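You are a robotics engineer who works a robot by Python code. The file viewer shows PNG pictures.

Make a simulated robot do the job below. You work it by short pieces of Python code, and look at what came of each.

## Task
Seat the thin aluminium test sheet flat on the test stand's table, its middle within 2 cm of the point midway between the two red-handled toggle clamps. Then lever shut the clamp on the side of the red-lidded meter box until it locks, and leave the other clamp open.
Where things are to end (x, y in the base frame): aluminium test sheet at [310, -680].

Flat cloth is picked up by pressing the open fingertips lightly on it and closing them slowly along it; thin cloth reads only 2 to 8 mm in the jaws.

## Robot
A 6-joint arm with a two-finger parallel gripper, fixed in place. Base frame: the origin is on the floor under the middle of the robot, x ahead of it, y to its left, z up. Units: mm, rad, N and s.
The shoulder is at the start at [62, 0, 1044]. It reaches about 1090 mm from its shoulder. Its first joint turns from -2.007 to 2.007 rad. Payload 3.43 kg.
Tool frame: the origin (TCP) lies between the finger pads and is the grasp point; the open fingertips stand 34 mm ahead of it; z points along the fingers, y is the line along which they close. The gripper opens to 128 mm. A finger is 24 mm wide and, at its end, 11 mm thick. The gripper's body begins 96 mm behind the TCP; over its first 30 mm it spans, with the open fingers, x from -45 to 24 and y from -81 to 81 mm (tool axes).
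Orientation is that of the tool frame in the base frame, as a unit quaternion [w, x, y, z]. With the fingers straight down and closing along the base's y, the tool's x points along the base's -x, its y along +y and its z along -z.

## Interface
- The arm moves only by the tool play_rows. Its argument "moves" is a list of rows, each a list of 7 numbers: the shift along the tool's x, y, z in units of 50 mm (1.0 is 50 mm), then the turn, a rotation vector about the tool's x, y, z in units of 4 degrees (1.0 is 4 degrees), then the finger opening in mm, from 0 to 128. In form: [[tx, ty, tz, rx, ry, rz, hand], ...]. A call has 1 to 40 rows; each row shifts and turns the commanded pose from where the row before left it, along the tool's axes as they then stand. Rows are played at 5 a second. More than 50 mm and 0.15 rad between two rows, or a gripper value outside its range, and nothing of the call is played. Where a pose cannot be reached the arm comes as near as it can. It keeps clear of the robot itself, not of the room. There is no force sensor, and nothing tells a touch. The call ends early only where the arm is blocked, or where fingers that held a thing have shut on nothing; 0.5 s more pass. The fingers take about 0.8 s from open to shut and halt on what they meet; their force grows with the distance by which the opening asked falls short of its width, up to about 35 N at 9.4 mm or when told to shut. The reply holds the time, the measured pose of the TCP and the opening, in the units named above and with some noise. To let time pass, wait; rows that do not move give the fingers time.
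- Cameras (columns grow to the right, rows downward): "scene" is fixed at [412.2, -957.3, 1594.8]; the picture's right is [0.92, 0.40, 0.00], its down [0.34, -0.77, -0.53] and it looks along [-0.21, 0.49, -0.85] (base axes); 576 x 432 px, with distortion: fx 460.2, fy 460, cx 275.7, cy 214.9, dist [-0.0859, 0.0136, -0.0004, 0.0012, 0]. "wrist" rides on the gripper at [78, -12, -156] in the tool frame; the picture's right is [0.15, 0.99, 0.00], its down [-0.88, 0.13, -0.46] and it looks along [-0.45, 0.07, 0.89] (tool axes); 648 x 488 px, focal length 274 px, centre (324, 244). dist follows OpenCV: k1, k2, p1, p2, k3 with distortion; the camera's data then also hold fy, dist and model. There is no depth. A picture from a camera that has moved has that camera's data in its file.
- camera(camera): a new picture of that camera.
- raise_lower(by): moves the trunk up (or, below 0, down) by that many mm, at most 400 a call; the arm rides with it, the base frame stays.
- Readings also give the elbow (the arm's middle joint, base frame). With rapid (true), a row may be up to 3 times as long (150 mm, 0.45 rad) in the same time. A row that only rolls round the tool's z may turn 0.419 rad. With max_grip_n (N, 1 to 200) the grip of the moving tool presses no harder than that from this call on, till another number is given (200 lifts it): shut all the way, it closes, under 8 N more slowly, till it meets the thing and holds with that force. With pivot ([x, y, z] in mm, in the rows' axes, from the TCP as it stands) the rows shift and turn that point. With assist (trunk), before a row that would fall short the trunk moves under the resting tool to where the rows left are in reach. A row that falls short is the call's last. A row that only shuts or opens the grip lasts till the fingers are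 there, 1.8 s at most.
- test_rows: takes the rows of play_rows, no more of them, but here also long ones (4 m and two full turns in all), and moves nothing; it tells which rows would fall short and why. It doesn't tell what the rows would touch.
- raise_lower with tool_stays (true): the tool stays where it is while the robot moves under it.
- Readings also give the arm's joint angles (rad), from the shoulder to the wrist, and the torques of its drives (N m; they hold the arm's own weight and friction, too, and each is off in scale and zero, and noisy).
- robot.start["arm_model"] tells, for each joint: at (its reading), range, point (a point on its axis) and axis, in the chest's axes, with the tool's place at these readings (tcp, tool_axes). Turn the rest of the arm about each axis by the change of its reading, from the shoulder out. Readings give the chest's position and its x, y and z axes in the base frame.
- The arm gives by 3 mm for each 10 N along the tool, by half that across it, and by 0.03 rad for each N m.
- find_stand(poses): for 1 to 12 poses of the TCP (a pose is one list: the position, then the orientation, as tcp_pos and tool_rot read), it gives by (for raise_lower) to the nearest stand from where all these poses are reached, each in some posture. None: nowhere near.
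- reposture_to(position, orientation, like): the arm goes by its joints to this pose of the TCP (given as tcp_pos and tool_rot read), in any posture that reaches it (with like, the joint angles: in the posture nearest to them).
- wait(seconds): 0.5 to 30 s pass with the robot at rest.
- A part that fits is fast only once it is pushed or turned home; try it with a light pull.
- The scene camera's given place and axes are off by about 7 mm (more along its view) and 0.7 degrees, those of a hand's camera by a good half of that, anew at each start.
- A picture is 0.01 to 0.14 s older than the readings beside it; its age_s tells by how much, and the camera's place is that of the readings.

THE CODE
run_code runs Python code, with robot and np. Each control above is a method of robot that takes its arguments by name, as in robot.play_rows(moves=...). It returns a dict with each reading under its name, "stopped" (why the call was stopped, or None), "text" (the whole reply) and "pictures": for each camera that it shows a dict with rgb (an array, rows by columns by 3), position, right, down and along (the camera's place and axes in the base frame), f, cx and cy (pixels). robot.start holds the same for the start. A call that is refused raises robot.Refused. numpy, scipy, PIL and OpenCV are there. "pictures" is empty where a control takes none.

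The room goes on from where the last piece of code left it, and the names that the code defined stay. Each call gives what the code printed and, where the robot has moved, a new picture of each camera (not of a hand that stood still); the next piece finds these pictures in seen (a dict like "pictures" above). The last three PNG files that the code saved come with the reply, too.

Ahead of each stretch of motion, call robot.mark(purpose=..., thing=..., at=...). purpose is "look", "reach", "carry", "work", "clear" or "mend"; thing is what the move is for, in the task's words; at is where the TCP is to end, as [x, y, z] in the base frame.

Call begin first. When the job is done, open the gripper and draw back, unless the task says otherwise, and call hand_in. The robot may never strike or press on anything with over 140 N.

Request:
begin()

```text
The code runs in /workdir/runs/start0.
time: 0.0
tcp_pos: [95.4, -628.0, 1037.5]
tool_rot: [0.001, -0.001, 1.0, 0.0]
gripper_width: 128.0
joint angles: [1.518, 0.457, 0.0, 1.485, 0.0, 1.199, -1.518]
joint torques: [-1.23, -19.18, 2.13, -10.56, -0.34, -0.26, 0.12]
elbow: [74.2, -220.8, 1402.7]
trunk travel left (down, up): [-559.0, 231.0]
chest position: [63.1, -0.5, 1043.0]
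chest axes: [[1.0, 0.0002, 0.0], [-0.0002, 1.0, 0.0001], [0.0, -0.0001, 1.0]]
at 0 s; pictures: scene, wrist
```

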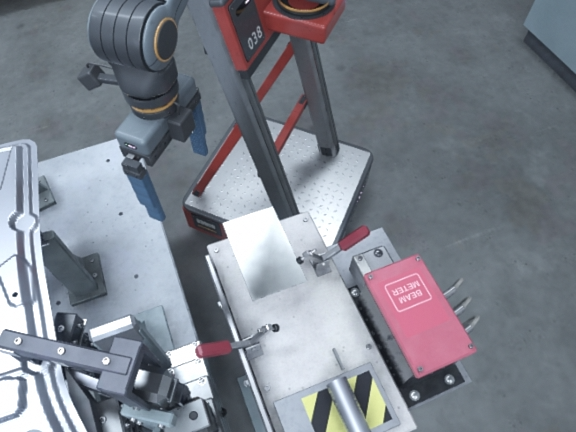

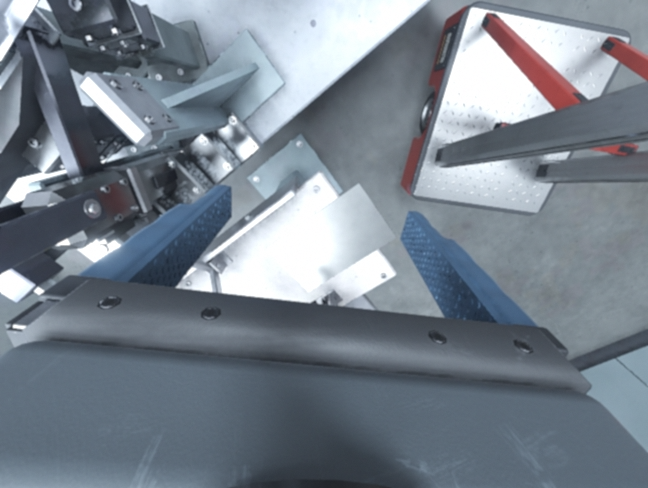

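```python
from PIL import Image
import cv2, json
s=robot.start
for k,v in s.items():
    if k not in('pictures',): print(k, v)
for n,p in s['pictures'].items():
    print(n,{k:v for k,v in p.items() if k!='rgb'})
im=Image.fromarray(s['pictures']['scene']['rgb'])
im.resize((1728,1296),Image.LANCZOS).save('a.png')
im.crop((180,190,420,400)).resize((1440,1260),Image.LANCZOS).save('b.png')
Image.fromarray(s['pictures']['wrist']['rgb']).crop((160,130,440,340)).resize((1400,1050),Image.LANCZOS).save('c.png')
```

```text
stopped None
text time: 0.0
tcp_pos: [95.4, -628.0, 1037.5]
tool_rot: [0.001, -0.001, 1.0, 0.0]
gripper_width: 128.0
joint angles: [1.518, 0.457, 0.0, 1.485, 0.0, 1.199, -1.518]
joint torques: [-1.23, -19.18, 2.13, -10.56, -0.34, -0.26, 0.12]
elbow: [74.2, -220.8, 1402.7]
trunk travel left (down, up): [-559.0, 231.0]
chest position: [63.1, -0.5, 1043.0]
chest axes: [[1.0, 0.0002, 0.0], [-0.0002, 1.0, 0.0001], [0.0, -0.0001, 1.0]]
time 0.0
tcp_pos [95.4, -628.0, 1037.5]
tool_rot [0.001, -0.001, 1.0, 0.0]
gripper_width 128.0
joint angles [1.518, 0.457, 0.0, 1.485, 0.0, 1.199, -1.518]
joint torques [-1.23, -19.18, 2.13, -10.56, -0.34, -0.26, 0.12]
elbow [74.2, -220.8, 1402.7]
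trunk travel left (down, up) [-559.0, 231.0]
chest position [63.1, -0.5, 1043.0]
chest axes [[1.0, 0.0002, 0.0], [-0.0002, 1.0, 0.0001], [0.0, -0.0001, 1.0]]
arm_model {'at': [1.51879, 0.4578, 0.0, 1.48458, 0.0, 1.19904, -1.51913], 'range': [[-1.95477, 1.95477], [-0.31416, 2.70526], [0.0, 0.0], [0.03491, 2.56563], [-2.86234, 2.86234], [-2.00713, 2.00713], [-3.00197, 3.00197]], 'point': [[0.0, 0.1, -99.9], [0.0, 0.1, 0.1], [2.9, -55.5, 113.1], [11.6, -222.0, 358.7], [18.8, -361.9, 348.2], [32.7, -627.7, 244.5], [32.7, -627.7, 174.5]], 'axis': [[0.0, -0.0001, -1.0], [0.9987, 0.0519, 0.0], [0.0, 0.0, 0.0], [0.9987, 0.0519, 0.0], [0.0484, -0.9305, -0.363], [0.9987, 0.0519, 0.0], [0.0, -0.0002, -1.0]], 'slides': [False, False, False, False, False, False, False], 'tcp': [32.7, -627.7, -6.5], 'tool_axes': [[-1.0, -0.0003, 0.0], [-0.0003, 1.0, -0.0002], [0.0, -0.0002, -1.0]]}
scene {'position': array([ 412.2, -957.3, 1594.8]), 'right': array([0.9155, 0.4024, 0.    ]), 'down': array([ 0.3401, -0.7738, -0.5344]), 'along': array([-0.215 ,  0.4892, -0.8452]), 'f': 460.2, 'cx': 275.7, 'cy': 214.9, 'fy': 460.0, 'dist': array([-0.0859,  0.0136, -0.0004,  0.0012,  0.    ]), 'model': 'radial', 'age_s': 0.053}
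wrist {'position': array([  17. , -638.1, 1193.4]), 'right': array([-1.465e-01,  9.893e-01, -1.000e-04]), 'down': array([0.8806, 0.1304, 0.4555]), 'along': array([ 0.4506,  0.0667, -0.8902]), 'f': 274.3, 'cx': 324.0, 'cy': 244.0, 'age_s': 0.023}
at 0 s; pictures: a.png, b.png, c.png
```

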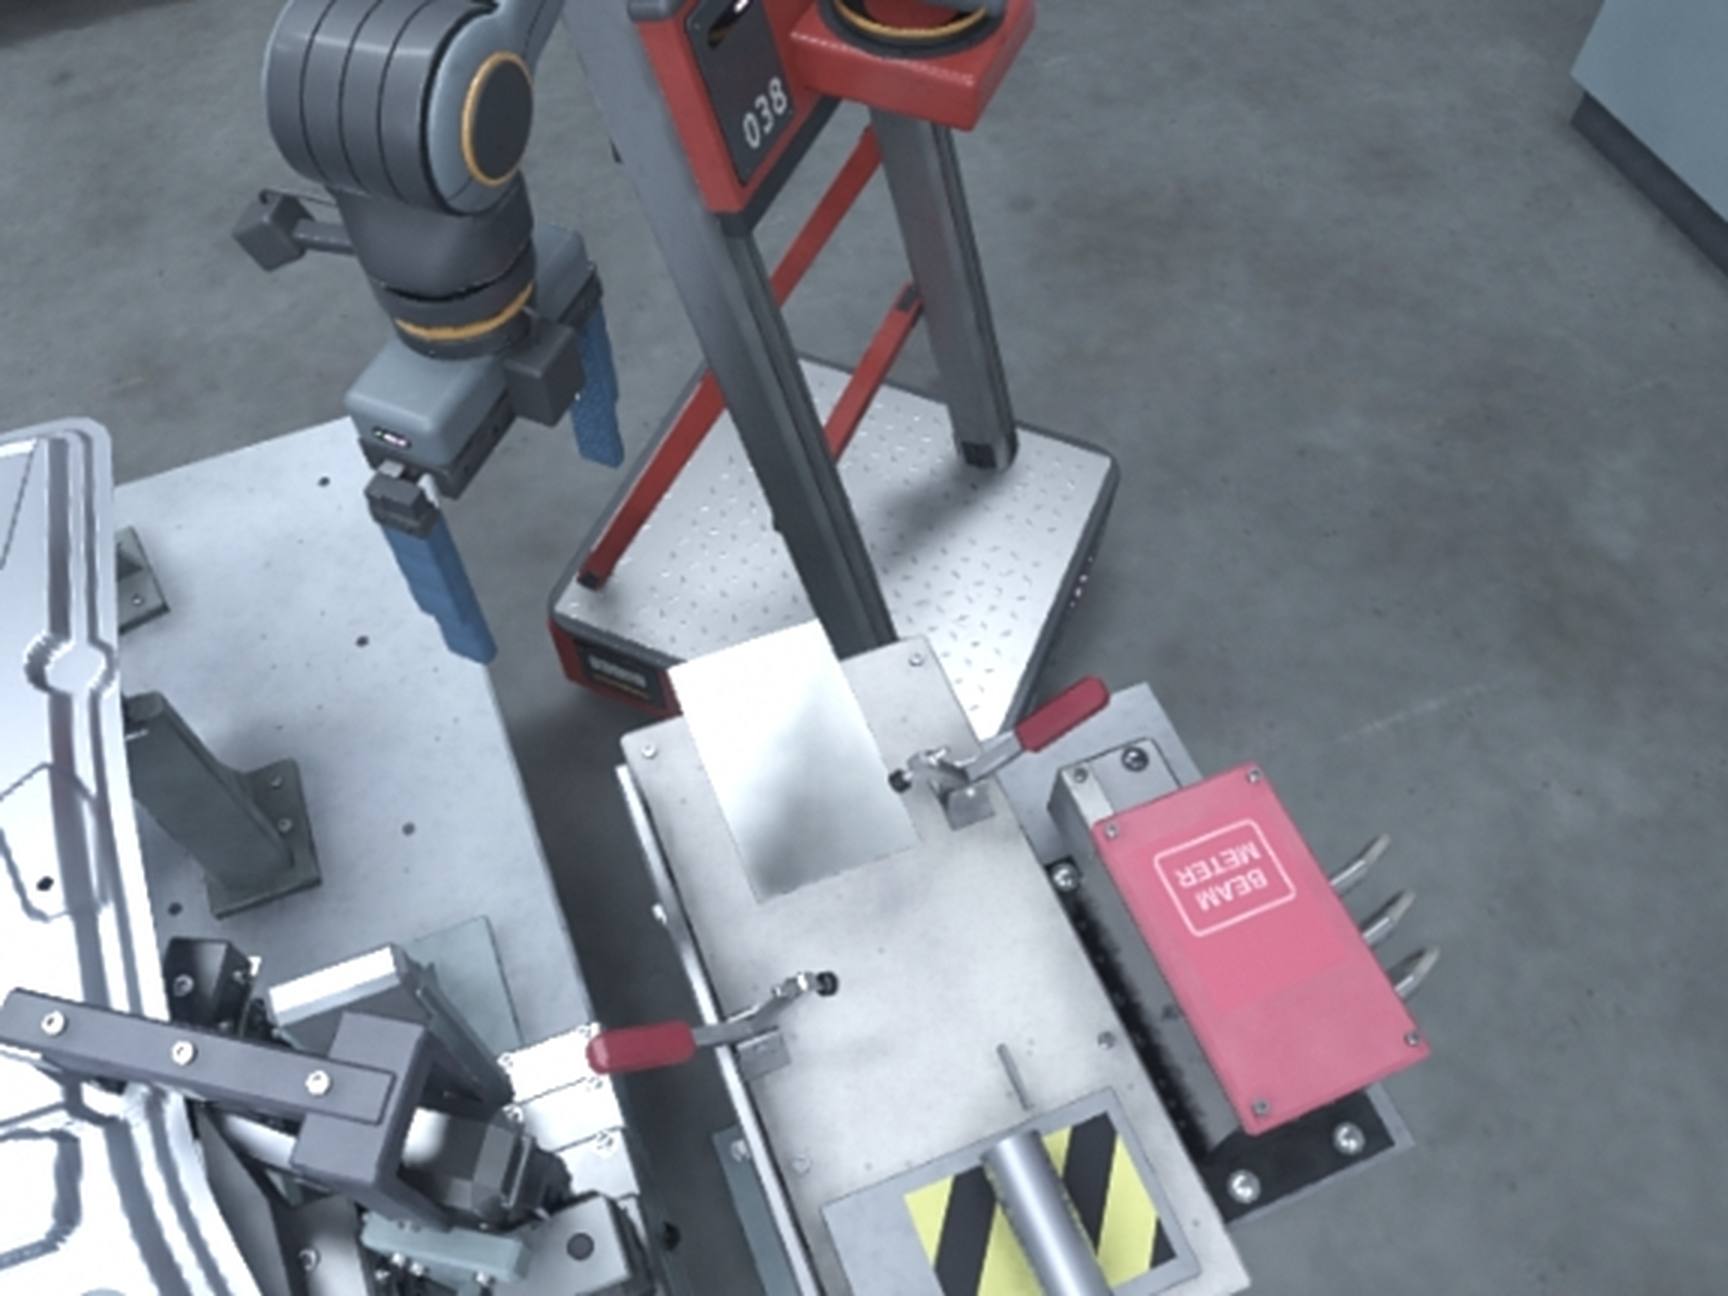

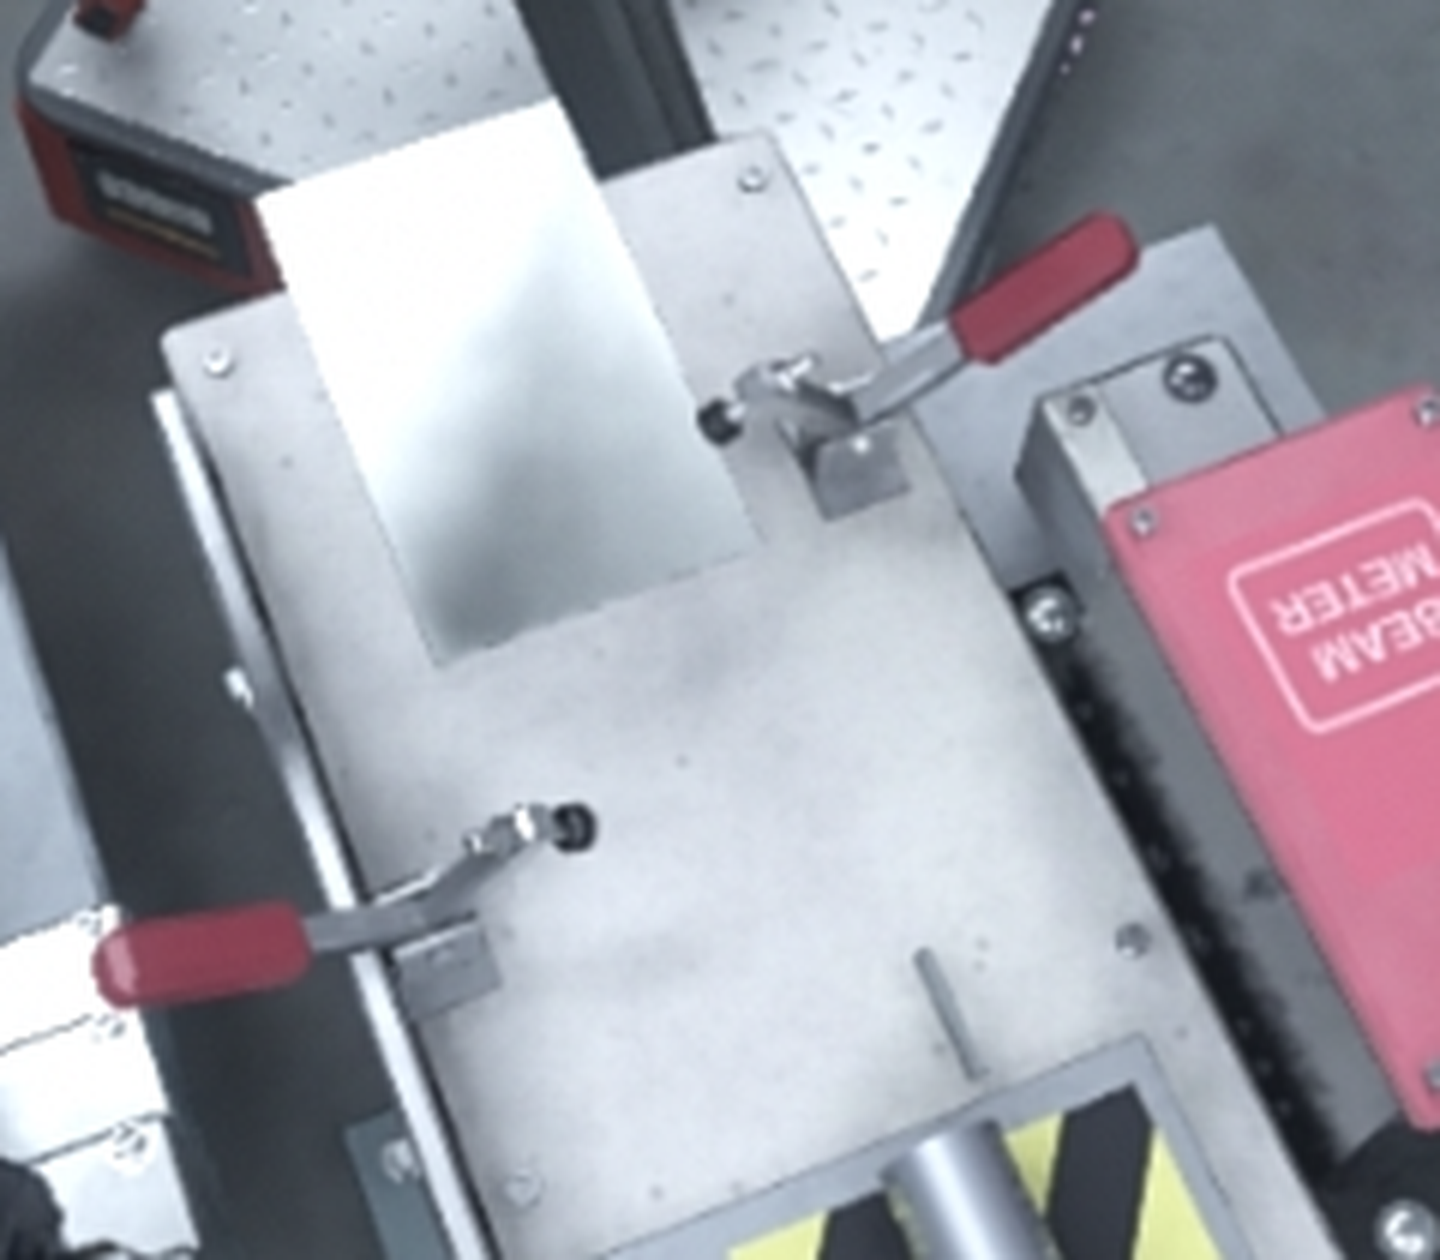

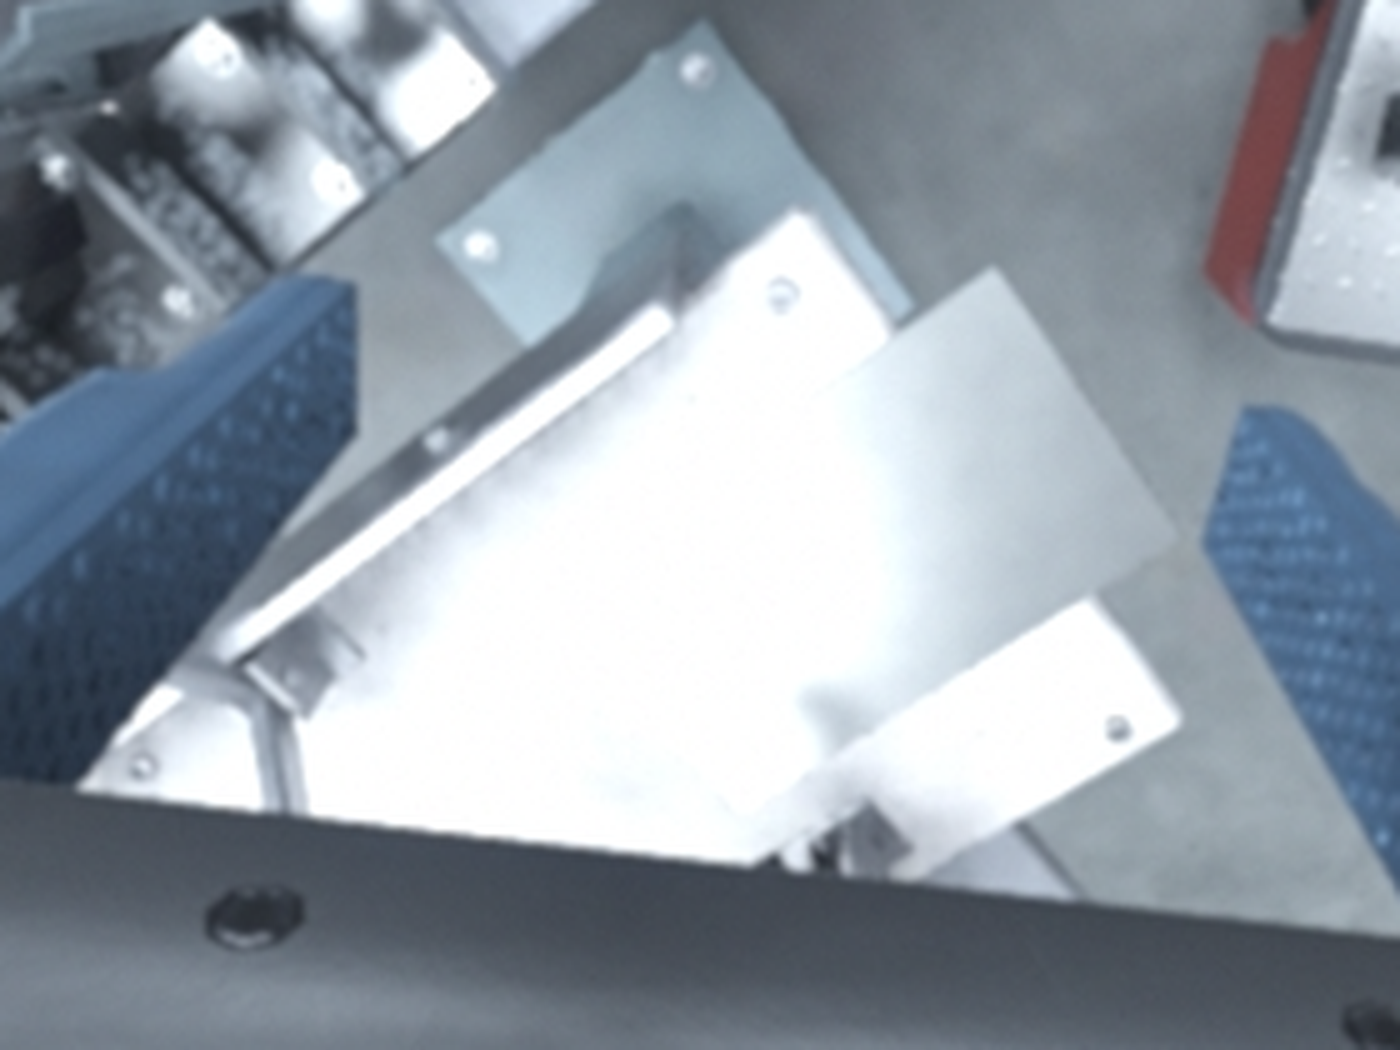

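```python
from scipy.spatial.transform import Rotation as Rot
np.set_printoptions(precision=2,suppress=True)
def ray(p,u,v):
    if 'dist' in p:
        K=np.array([[p['f'],0,p['cx']],[0,p.get('fy',p['f']),p['cy']],[0,0,1]])
        x,y=cv2.undistortPoints(np.array([[[u,v]]],float),K,np.array(p['dist']))[0,0]
    else:
        x=(u-p['cx'])/p['f'];y=(v-p['cy'])/p['f']
    d=x*np.array(p['right'])+y*np.array(p['down'])+np.array(p['along'])
    return np.array(p['position'],float),d/np.linalg.norm(d)
def proj(p,X):
    X=np.atleast_2d(np.array(X,float))-p['position']
    c=np.stack([X@p['right'],X@p['down'],X@p['along']],1)
    K=np.array([[p['f'],0,p['cx']],[0,p.get('fy',p['f']),p['cy']],[0,0,1]])
    return cv2.projectPoints(c,np.zeros(3),np.zeros(3),K,np.array(p.get('dist',np.zeros(5)),float))[0][:,0]
def tri(*rs):
    A=np.zeros((3,3));b=np.zeros(3)
    for o,d in rs:
        M=np.eye(3)-np.outer(d,d);A+=M;b+=M@o
    X=np.linalg.solve(A,b)
    return X,[round(float(np.linalg.norm(np.cross(X-o,d))),1) for o,d in rs]
def onz(r,z):
    o,d=r;return o+d*(z-o[2])/d[2]
S0=s['pictures']['scene'];W0=s['pictures']['wrist']
sb=lambda u,v:(180+(u+.5)/6-.5,190+(v+.5)/6-.5)
wc=lambda u,v:(160+(u+.5)/5-.5,130+(v+.5)/5-.5)
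pairs={'A':((255,200),(995,265)),'B':((553,97),(1178,537)),'s1':((217,360),(782,295)),'s2':((752,179),(1118,728)),'s4':((523,1188),(143,767)),'t1':((160,335),(803,208)),'t2':((770,130),(1185,718))}
for k,(a,b) in pairs.items():
    print(k,*tri(ray(S0,*sb(*a)),ray(W0,*wc(*b))))
ims=[robot.camera(camera='scene') for i in range(12)]
print(ims[0].keys(), ims[-1]['text'])
avg=np.mean([i['pictures']['scene']['rgb'].astype(float) for i in ims],0)
Savg=avg
def crop(a,box,sc,name,gam=1):
    a=np.clip(255*(np.asarray(a,float)/255)**gam,0,255)
    im=Image.fromarray(a.astype(np.uint8)).crop(box);im=im.resize((im.width*sc,im.height*sc),Image.BICUBIC);im.save(name);return im
crop(avg,(285,215,385,290),14,'a.png');crop(avg,(188,305,288,380),14,'b.png')
```

```text
A [ 114.85 -566.17  799.02] [8.4, 8.4]
B [ 191.74 -489.33  799.21] [8.8, 8.8]
s1 [ 132.01 -626.64  803.01] [8.3, 8.3]
s2 [ 266.77 -490.54  797.04] [8.0, 8.0]
s4 [ 328.84 -822.92  803.47] [8.3, 8.3]
t1 [ 108.   -623.72  797.17] [8.8, 8.8]
t2 [ 263.92 -465.26  789.39] [8.2, 8.2]
dict_keys(['stopped', 'text', 'taken', 'pictures']) taken
at 0 s; pictures: a.png, b.png
```

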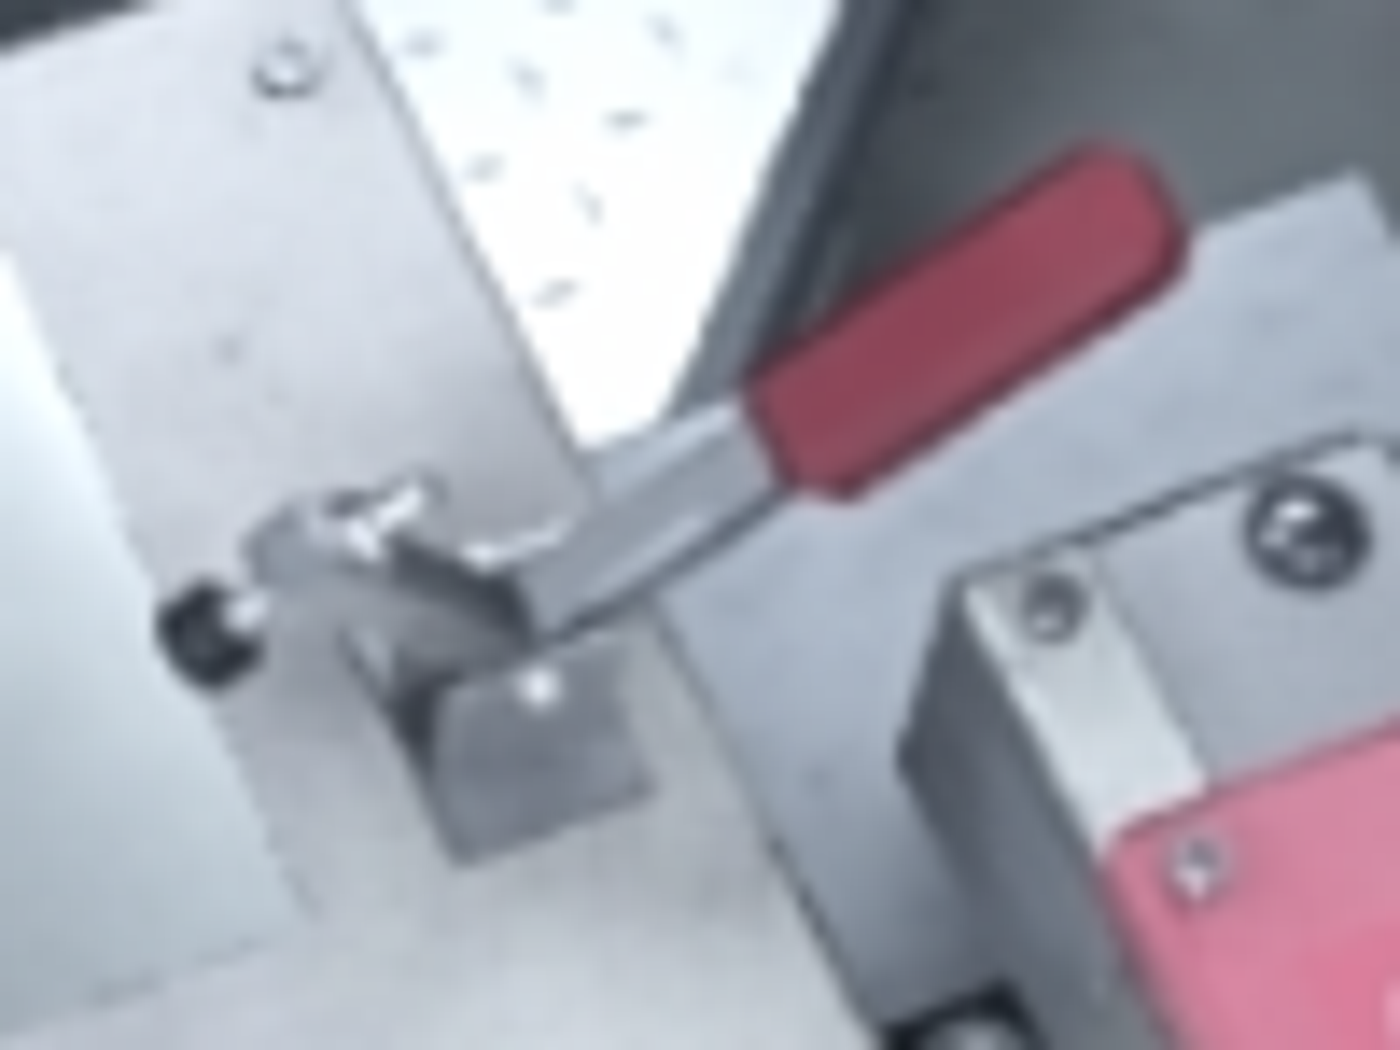

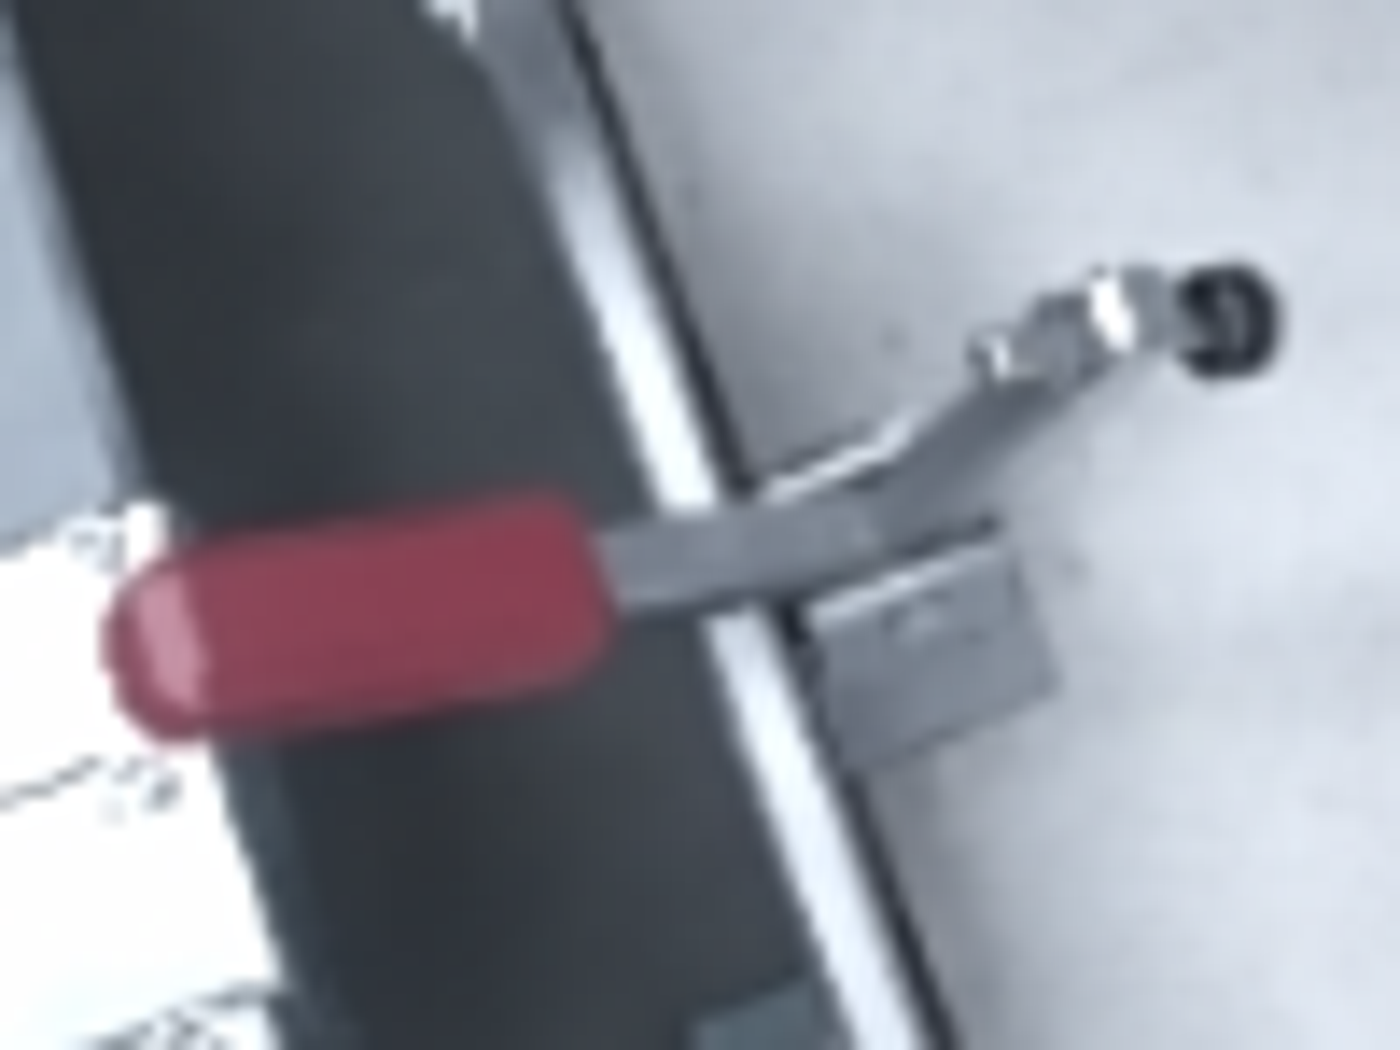

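```python
ca=lambda u,v:(285+(u+.5)/14-.5,215+(v+.5)/14-.5)
cb=lambda u,v:(188+(u+.5)/14-.5,305+(v+.5)/14-.5)
pts={'A':sb(255,200),'B':sb(553,97),'C':sb(765,540),'D':sb(440,667),'s1':sb(217,360),'s2':sb(752,179),'s3':sb(1132,940),'s4':sb(523,1188),'t1':sb(160,335),'t2':sb(770,130),
'c1a':ca(460,865),'c1b':ca(655,790),'c1c':ca(345,650),'c2a':cb(1060,695),'c2b':cb(860,775)}
P={k:onz(ray(S0,*v),800) for k,v in pts.items()}
for k in P: print(k,P[k])
for a,b in ['AB','BC','CD','DA']: print(a,b,np.linalg.norm(P[a]-P[b]))
for k,(a,b) in pairs.items(): print(k,onz(ray(W0,*wc(*b)),800))
print(proj(S0,[310,-680,800]))
def RT(r):
    q=r['tool_rot'];return Rot.from_quat([q[1],q[2],q[3],q[0]]).as_matrix(),np.array(r['tcp_pos'],float)
R,t=RT(s)
tips=np.array([[x,y,34] for y in(-75,-64,64,75) for x in(-12,12)])
from PIL import ImageDraw
def overlay(p,X,box,sc,name,rgb=None,gam=1,lines=()):
    im=crop(p['rgb'] if rgb is None else rgb,box,sc,name,gam);d=ImageDraw.Draw(im)
    f=lambda X:[((u-box[0]+.5)*sc-.5,(v-box[1]+.5)*sc-.5) for u,v in proj(p,X)]
    if len(X):
      for u,v in f(X): d.ellipse((u-3,v-3,u+3,v+3),outline=(255,0,0))
    for L in lines: d.line(f(L),fill=(0,255,0))
    im.save(name)
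overlay(S0,tips@R.T+t,(110,80,230,235),9,'a.png',avg)
wims=[robot.camera(camera='wrist') for i in range(8)]
W0avg=np.mean([i['pictures']['wrist']['rgb'].astype(float) for i in wims],0)
overlay(W0,tips@R.T+t,(160,130,480,340),5,'b.png',W0avg,gam=2)
```

```text
A [ 118.38 -558.54  800.  ]
B [ 193.52 -480.04  800.  ]
C [ 321.93 -605.32  800.  ]
D [ 246.71 -684.66  800.  ]
s1 [ 135.01 -617.91  800.  ]
s2 [ 268.72 -483.34  800.  ]
s3 [ 467.08 -680.84  800.  ]
s4 [ 333.45 -815.54  800.  ]
t1 [ 113.55 -617.27  800.  ]
t2 [ 267.03 -462.52  800.  ]
c1a [ 337.29 -591.27  800.  ]
c1b [ 357.58 -570.24  800.  ]
c1c [ 311.18 -567.4   800.  ]
c2a [ 304.82 -766.63  800.  ]
c2b [ 286.48 -785.58  800.  ]
A B 108.65888018761481
B C 179.4037252385504
C D 109.33235817806943
D A 179.93300165631592
A [ 110.18 -573.75  800.  ]
B [ 187.17 -498.44  800.  ]
s1 [ 127.96 -633.49  800.  ]
s2 [ 260.59 -499.66  800.  ]
s4 [ 326.01 -830.91  800.  ]
t1 [ 102.18 -630.95  800.  ]
t2 [ 253.29 -478.06  800.  ]
[[285.68 311.79]]
at 0 s; pictures: a.png, b.png
```

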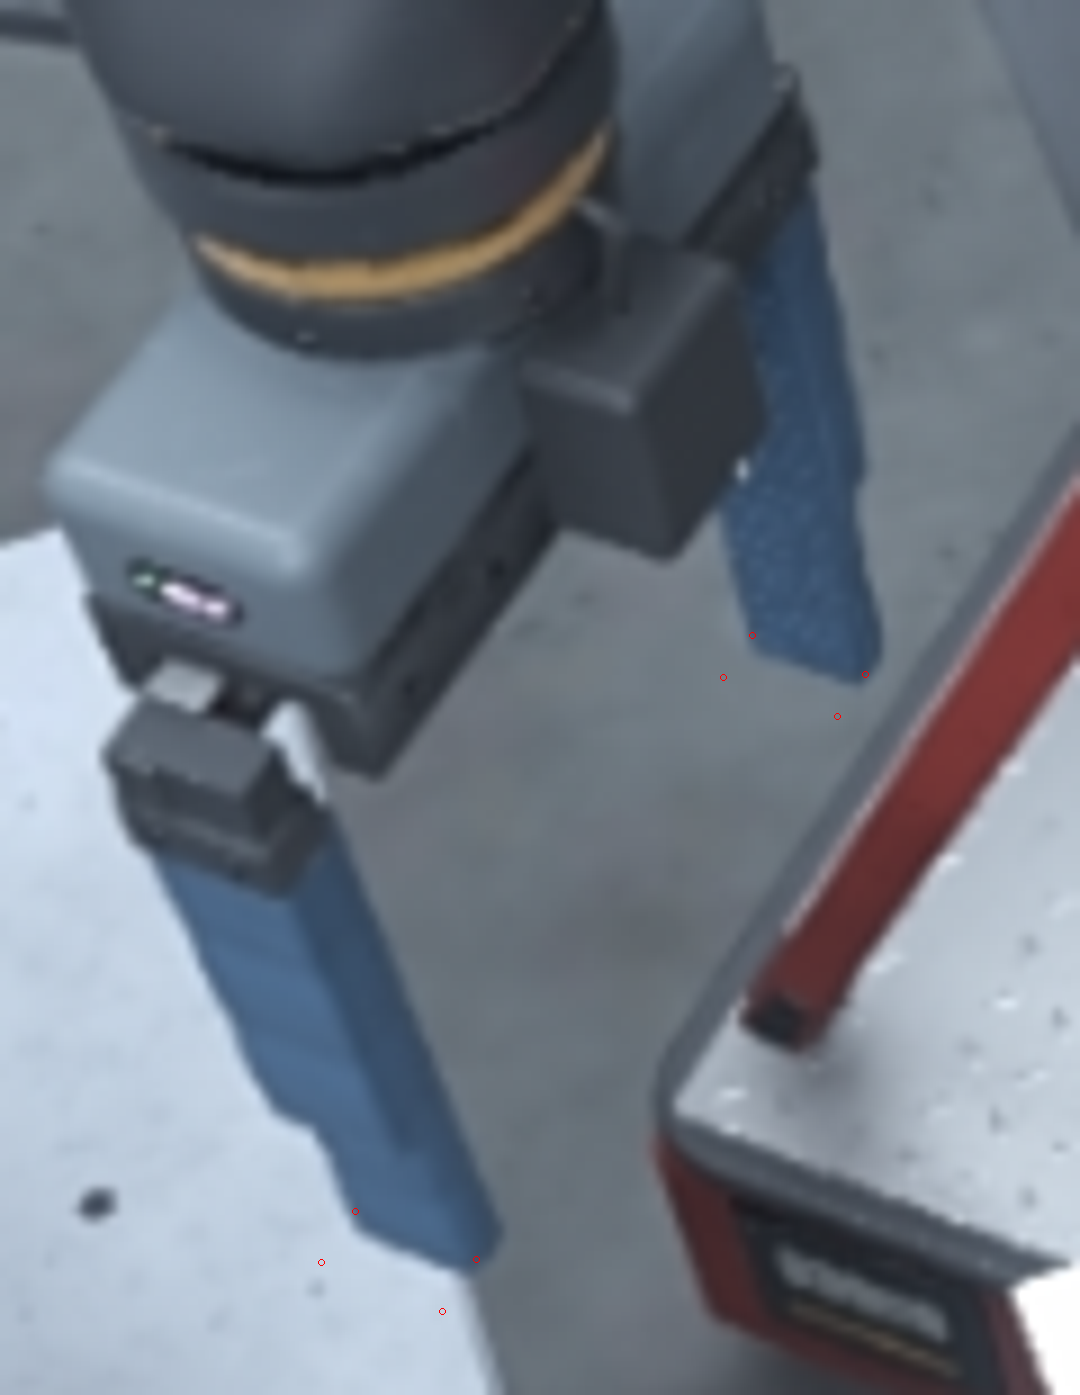

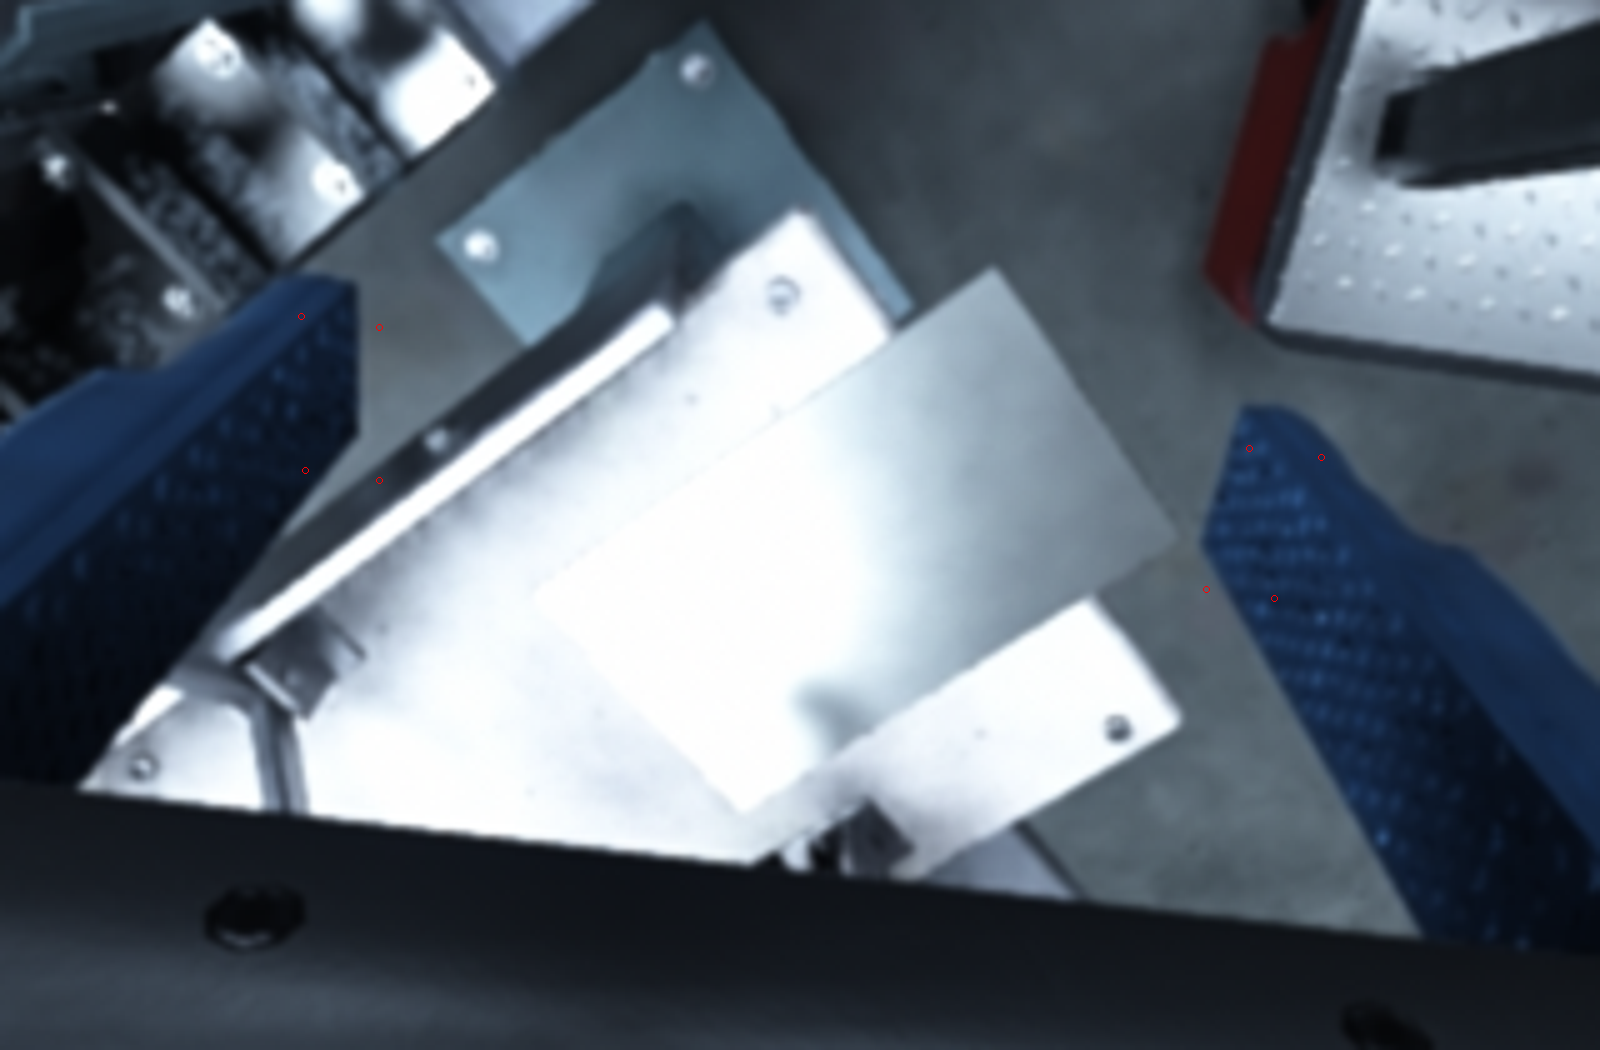

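```python
from scipy.optimize import least_squares
print([w['pictures']['wrist']['position'] for w in wims])
def axes(p): return np.stack([p['right'],p['down'],p['along']],1)
R0=np.diag([-1.,1,-1]);t0=np.array([95.1,-627.8,1037.5])
print('mount',R0.T@(W0['position']-t0)); print(R0.T@axes(W0))
U=np.array([1,-1,0])/2**.5;V=np.array([1,1,0])/2**.5;Z=np.array([0,0,1.])
def rows_from(Rc,tc,poses):
    out=[]
    for R,t,g in poses:
        out.append([*(Rc.T@(t-tc)/50),*(np.degrees(Rot.from_matrix(Rc.T@R).as_rotvec())/4),g]);Rc,tc=R,t
    return [[float(x) for x in r] for r in out]
def slerp(Ra,Rb,a): return Ra@Rot.from_rotvec(a*Rot.from_matrix(Ra.T@Rb).as_rotvec()).as_matrix()
ease=lambda a:a*a*(3-2*a)
Rd=np.stack([-V,-U,-Z],1)
cen=np.array([219,-594,800.])
hov=cen-10*U+Z*150
poses=[(slerp(R0,Rd,ease(a)),t0+(hov-t0)*np.array([ease(a),ease(a),ease(a)**1.6]),128-68*a) for a in np.linspace(0,1,10)[1:]]
print(hov,robot.test_rows(moves=rows_from(R0,t0,poses))['text'])
for k,(a,b) in {'C':((765,540),(745,812)),'D':((440,667),(533,598))}.items():
    print(k,*tri(ray(S0,*sb(*a)),ray(W0,*wc(*b))))
```

```text
[array([  17. , -638.1, 1193.4]), array([  17. , -638.1, 1193.4]), array([  17. , -638.1, 1193.4]), array([  17. , -638.1, 1193.4]), array([  17. , -638.1, 1193.4]), array([  17. , -638.1, 1193.4]), array([  17. , -638.1, 1193.4]), array([  17. , -638.1, 1193.4])]
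mount [  78.1  -10.3 -155.9]
[[ 0.15 -0.88 -0.45]
 [ 0.99  0.13  0.07]
 [ 0.   -0.46  0.89]]
[ 211.93 -586.93  950.  ] every row is in reach
C [ 319.06 -614.32  801.19] [8.4, 8.4]
D [ 243.08 -693.08  802.78] [8.4, 8.4]
at 0 s; pictures: scene, wrist
```

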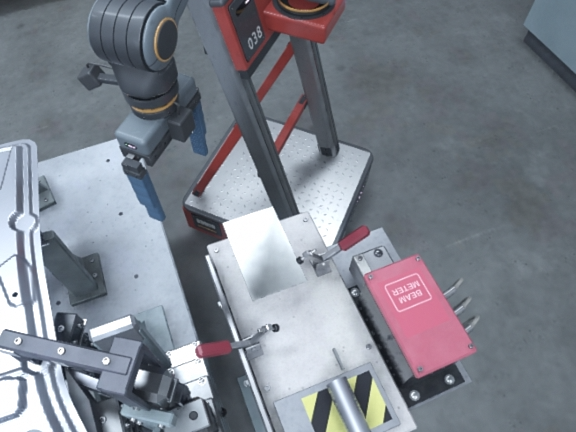

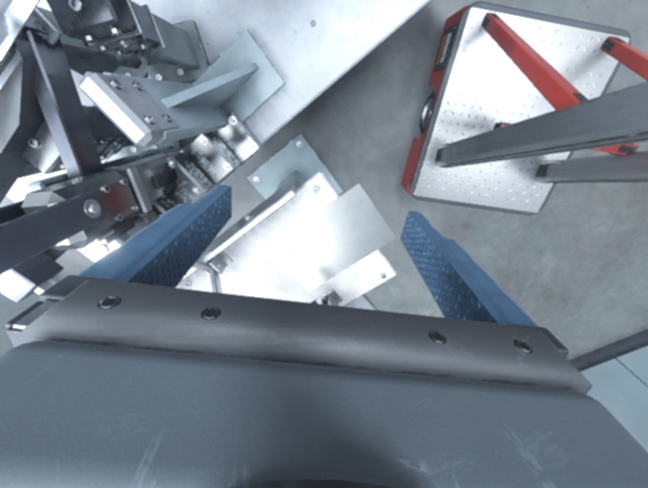

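```python
cmd={'R':R0.copy(),'t':t0.copy(),'g':128}
log=[]
def play(poses,**kw):
    rows=rows_from(cmd['R'],cmd['t'],poses)
    r=robot.play_rows(moves=rows,**kw)
    cmd['R'],cmd['t'],cmd['g']=poses[-1]
    R,t=RT(r);print(r['text']);print('cmd',cmd['t'],'err',t-cmd['t'],'rot err deg',np.degrees(Rot.from_matrix(R@cmd['R'].T).as_rotvec()))
    log.append(r);return r
def snap(cam,n=8):
    L=[robot.camera(camera=cam)['pictures'][cam] for i in range(n)]
    p=dict(L[-1]);p['rgb']=np.mean([l['rgb'].astype(float) for l in L],0);return p
hov=cen-10*U+Z*135
poses=[(slerp(R0,Rd,ease(a)),t0+(hov-t0)*np.array([ease(a),ease(a),ease(a)**1.6]),128) for a in np.linspace(0,1,11)[1:]]
robot.mark(purpose='reach',thing='aluminium test sheet',at=[float(x) for x in cen-10*U+Z*34])
r1=play(poses)
W1=snap('wrist');S1=snap('scene')
print({k:v for k,v in W1.items() if k!='rgb'})
crop(W1['rgb'],(0,0,500,350),3,'a.png',gam=1.6)
```

```text
time: 2.4
tcp_pos: [211.3, -587.5, 933.3]
tool_rot: [0.002, -0.383, 0.924, 0.001]
gripper_width: 128.0
joint angles: [1.323, 0.501, 0.0, 1.681, 0.003, 0.962, -2.11]
joint torques: [-0.66, -19.33, 2.12, -9.46, -0.17, -0.36, 0.15]
elbow: [118.6, -230.5, 1392.5]
joints allow a turn about the tool's z of: [5.061, -0.873]
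trunk travel left (down, up): [-559.0, 231.0]
chest position: [63.0, -0.5, 1043.0]
chest axes: [[1.0, 0.0, 0.0001], [0.0, 1.0, 0.0001], [-0.0001, -0.0001, 1.0]]
cmd [ 211.93 -586.93  935.  ] err [-0.63 -0.57 -1.7 ] rot err deg [ 0.19 -0.17  0.03]
{'position': array([ 163.2, -649.6, 1090.5]), 'right': array([-0.8,  0.6, -0. ]), 'down': array([0.53, 0.71, 0.46]), 'along': array([ 0.27,  0.37, -0.89]), 'f': 274.3, 'cx': 324.0, 'cy': 244.0, 'age_s': 0.048}
at 2 s; pictures: scene, wrist, a.png
```

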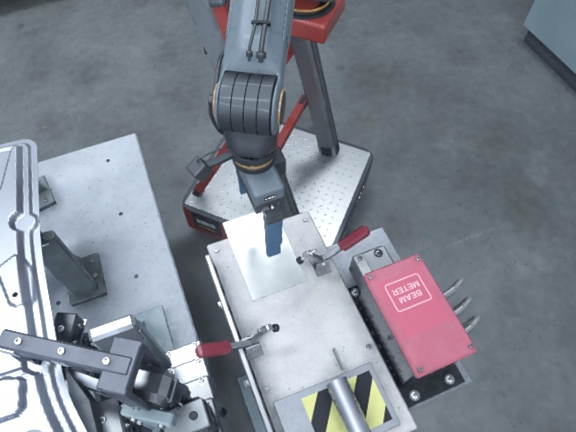

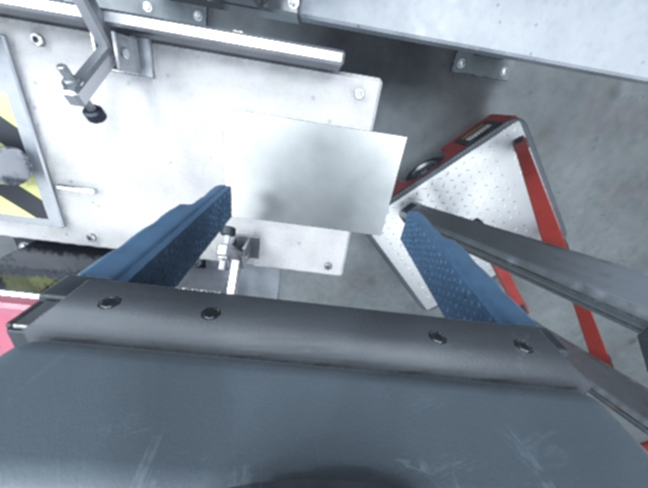

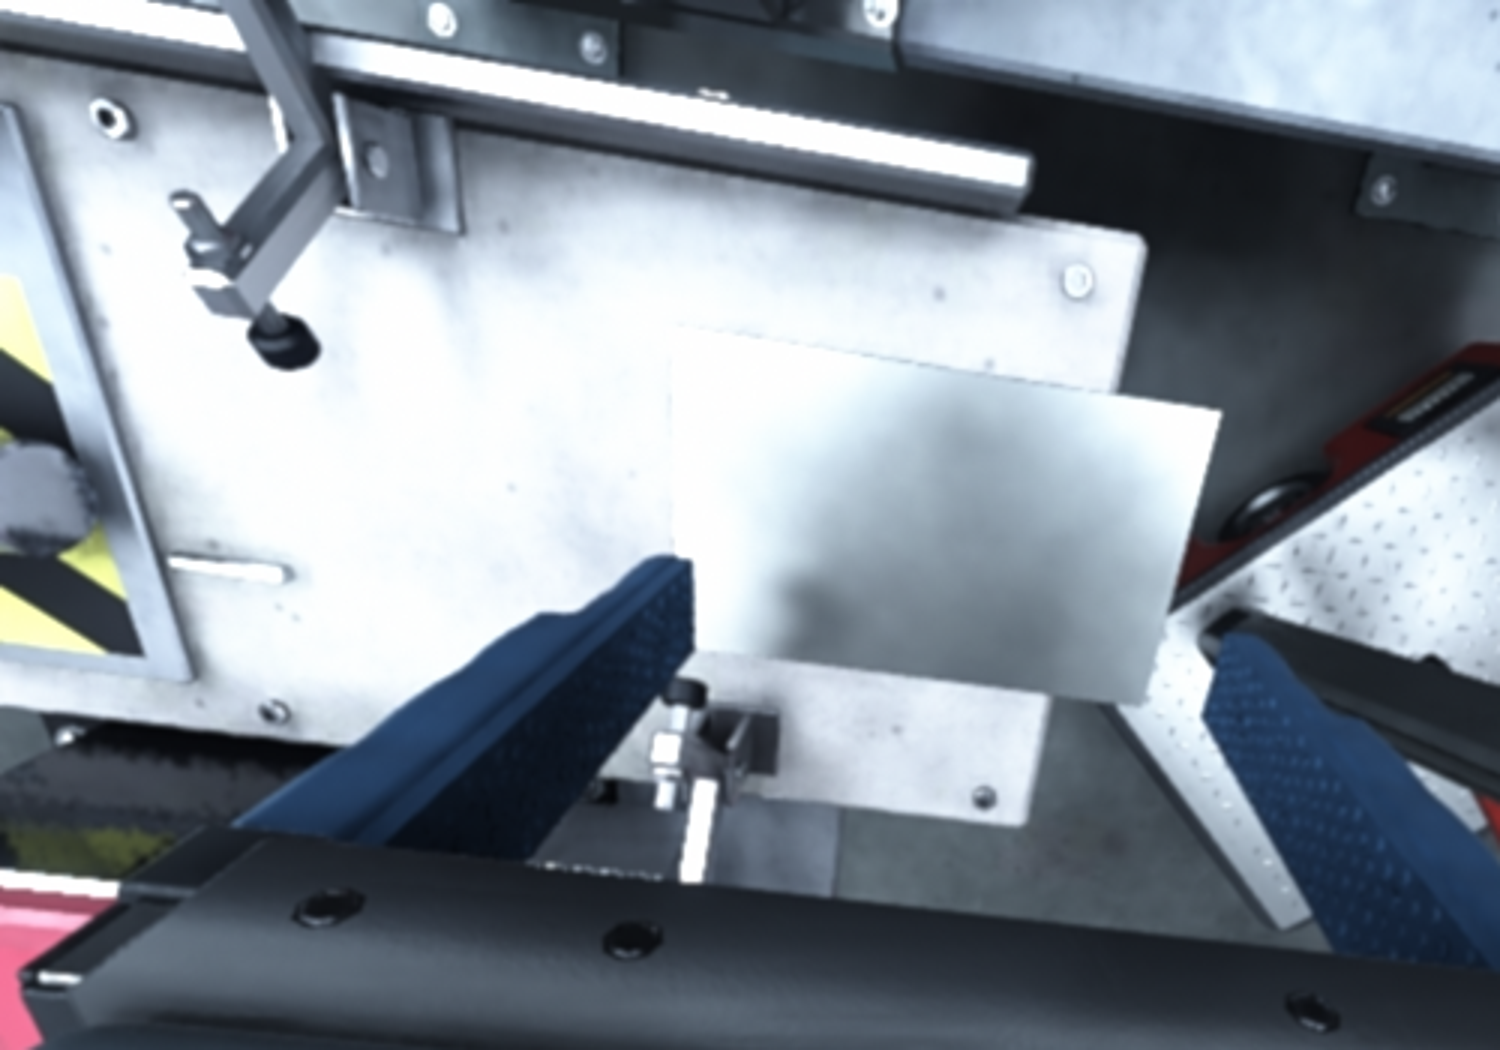

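```python
R,t=RT(r1)
overlay(S1,tips@R.T+t,(215,150,325,275),10,'a.png')
crop(W1['rgb'],(30,0,180,135),9,'b.png',gam=1.3)
crop(W1['rgb'],(190,200,290,300),12,'c.png',gam=1.0)
```

```text
at 2 s; pictures: a.png, b.png, c.png
```

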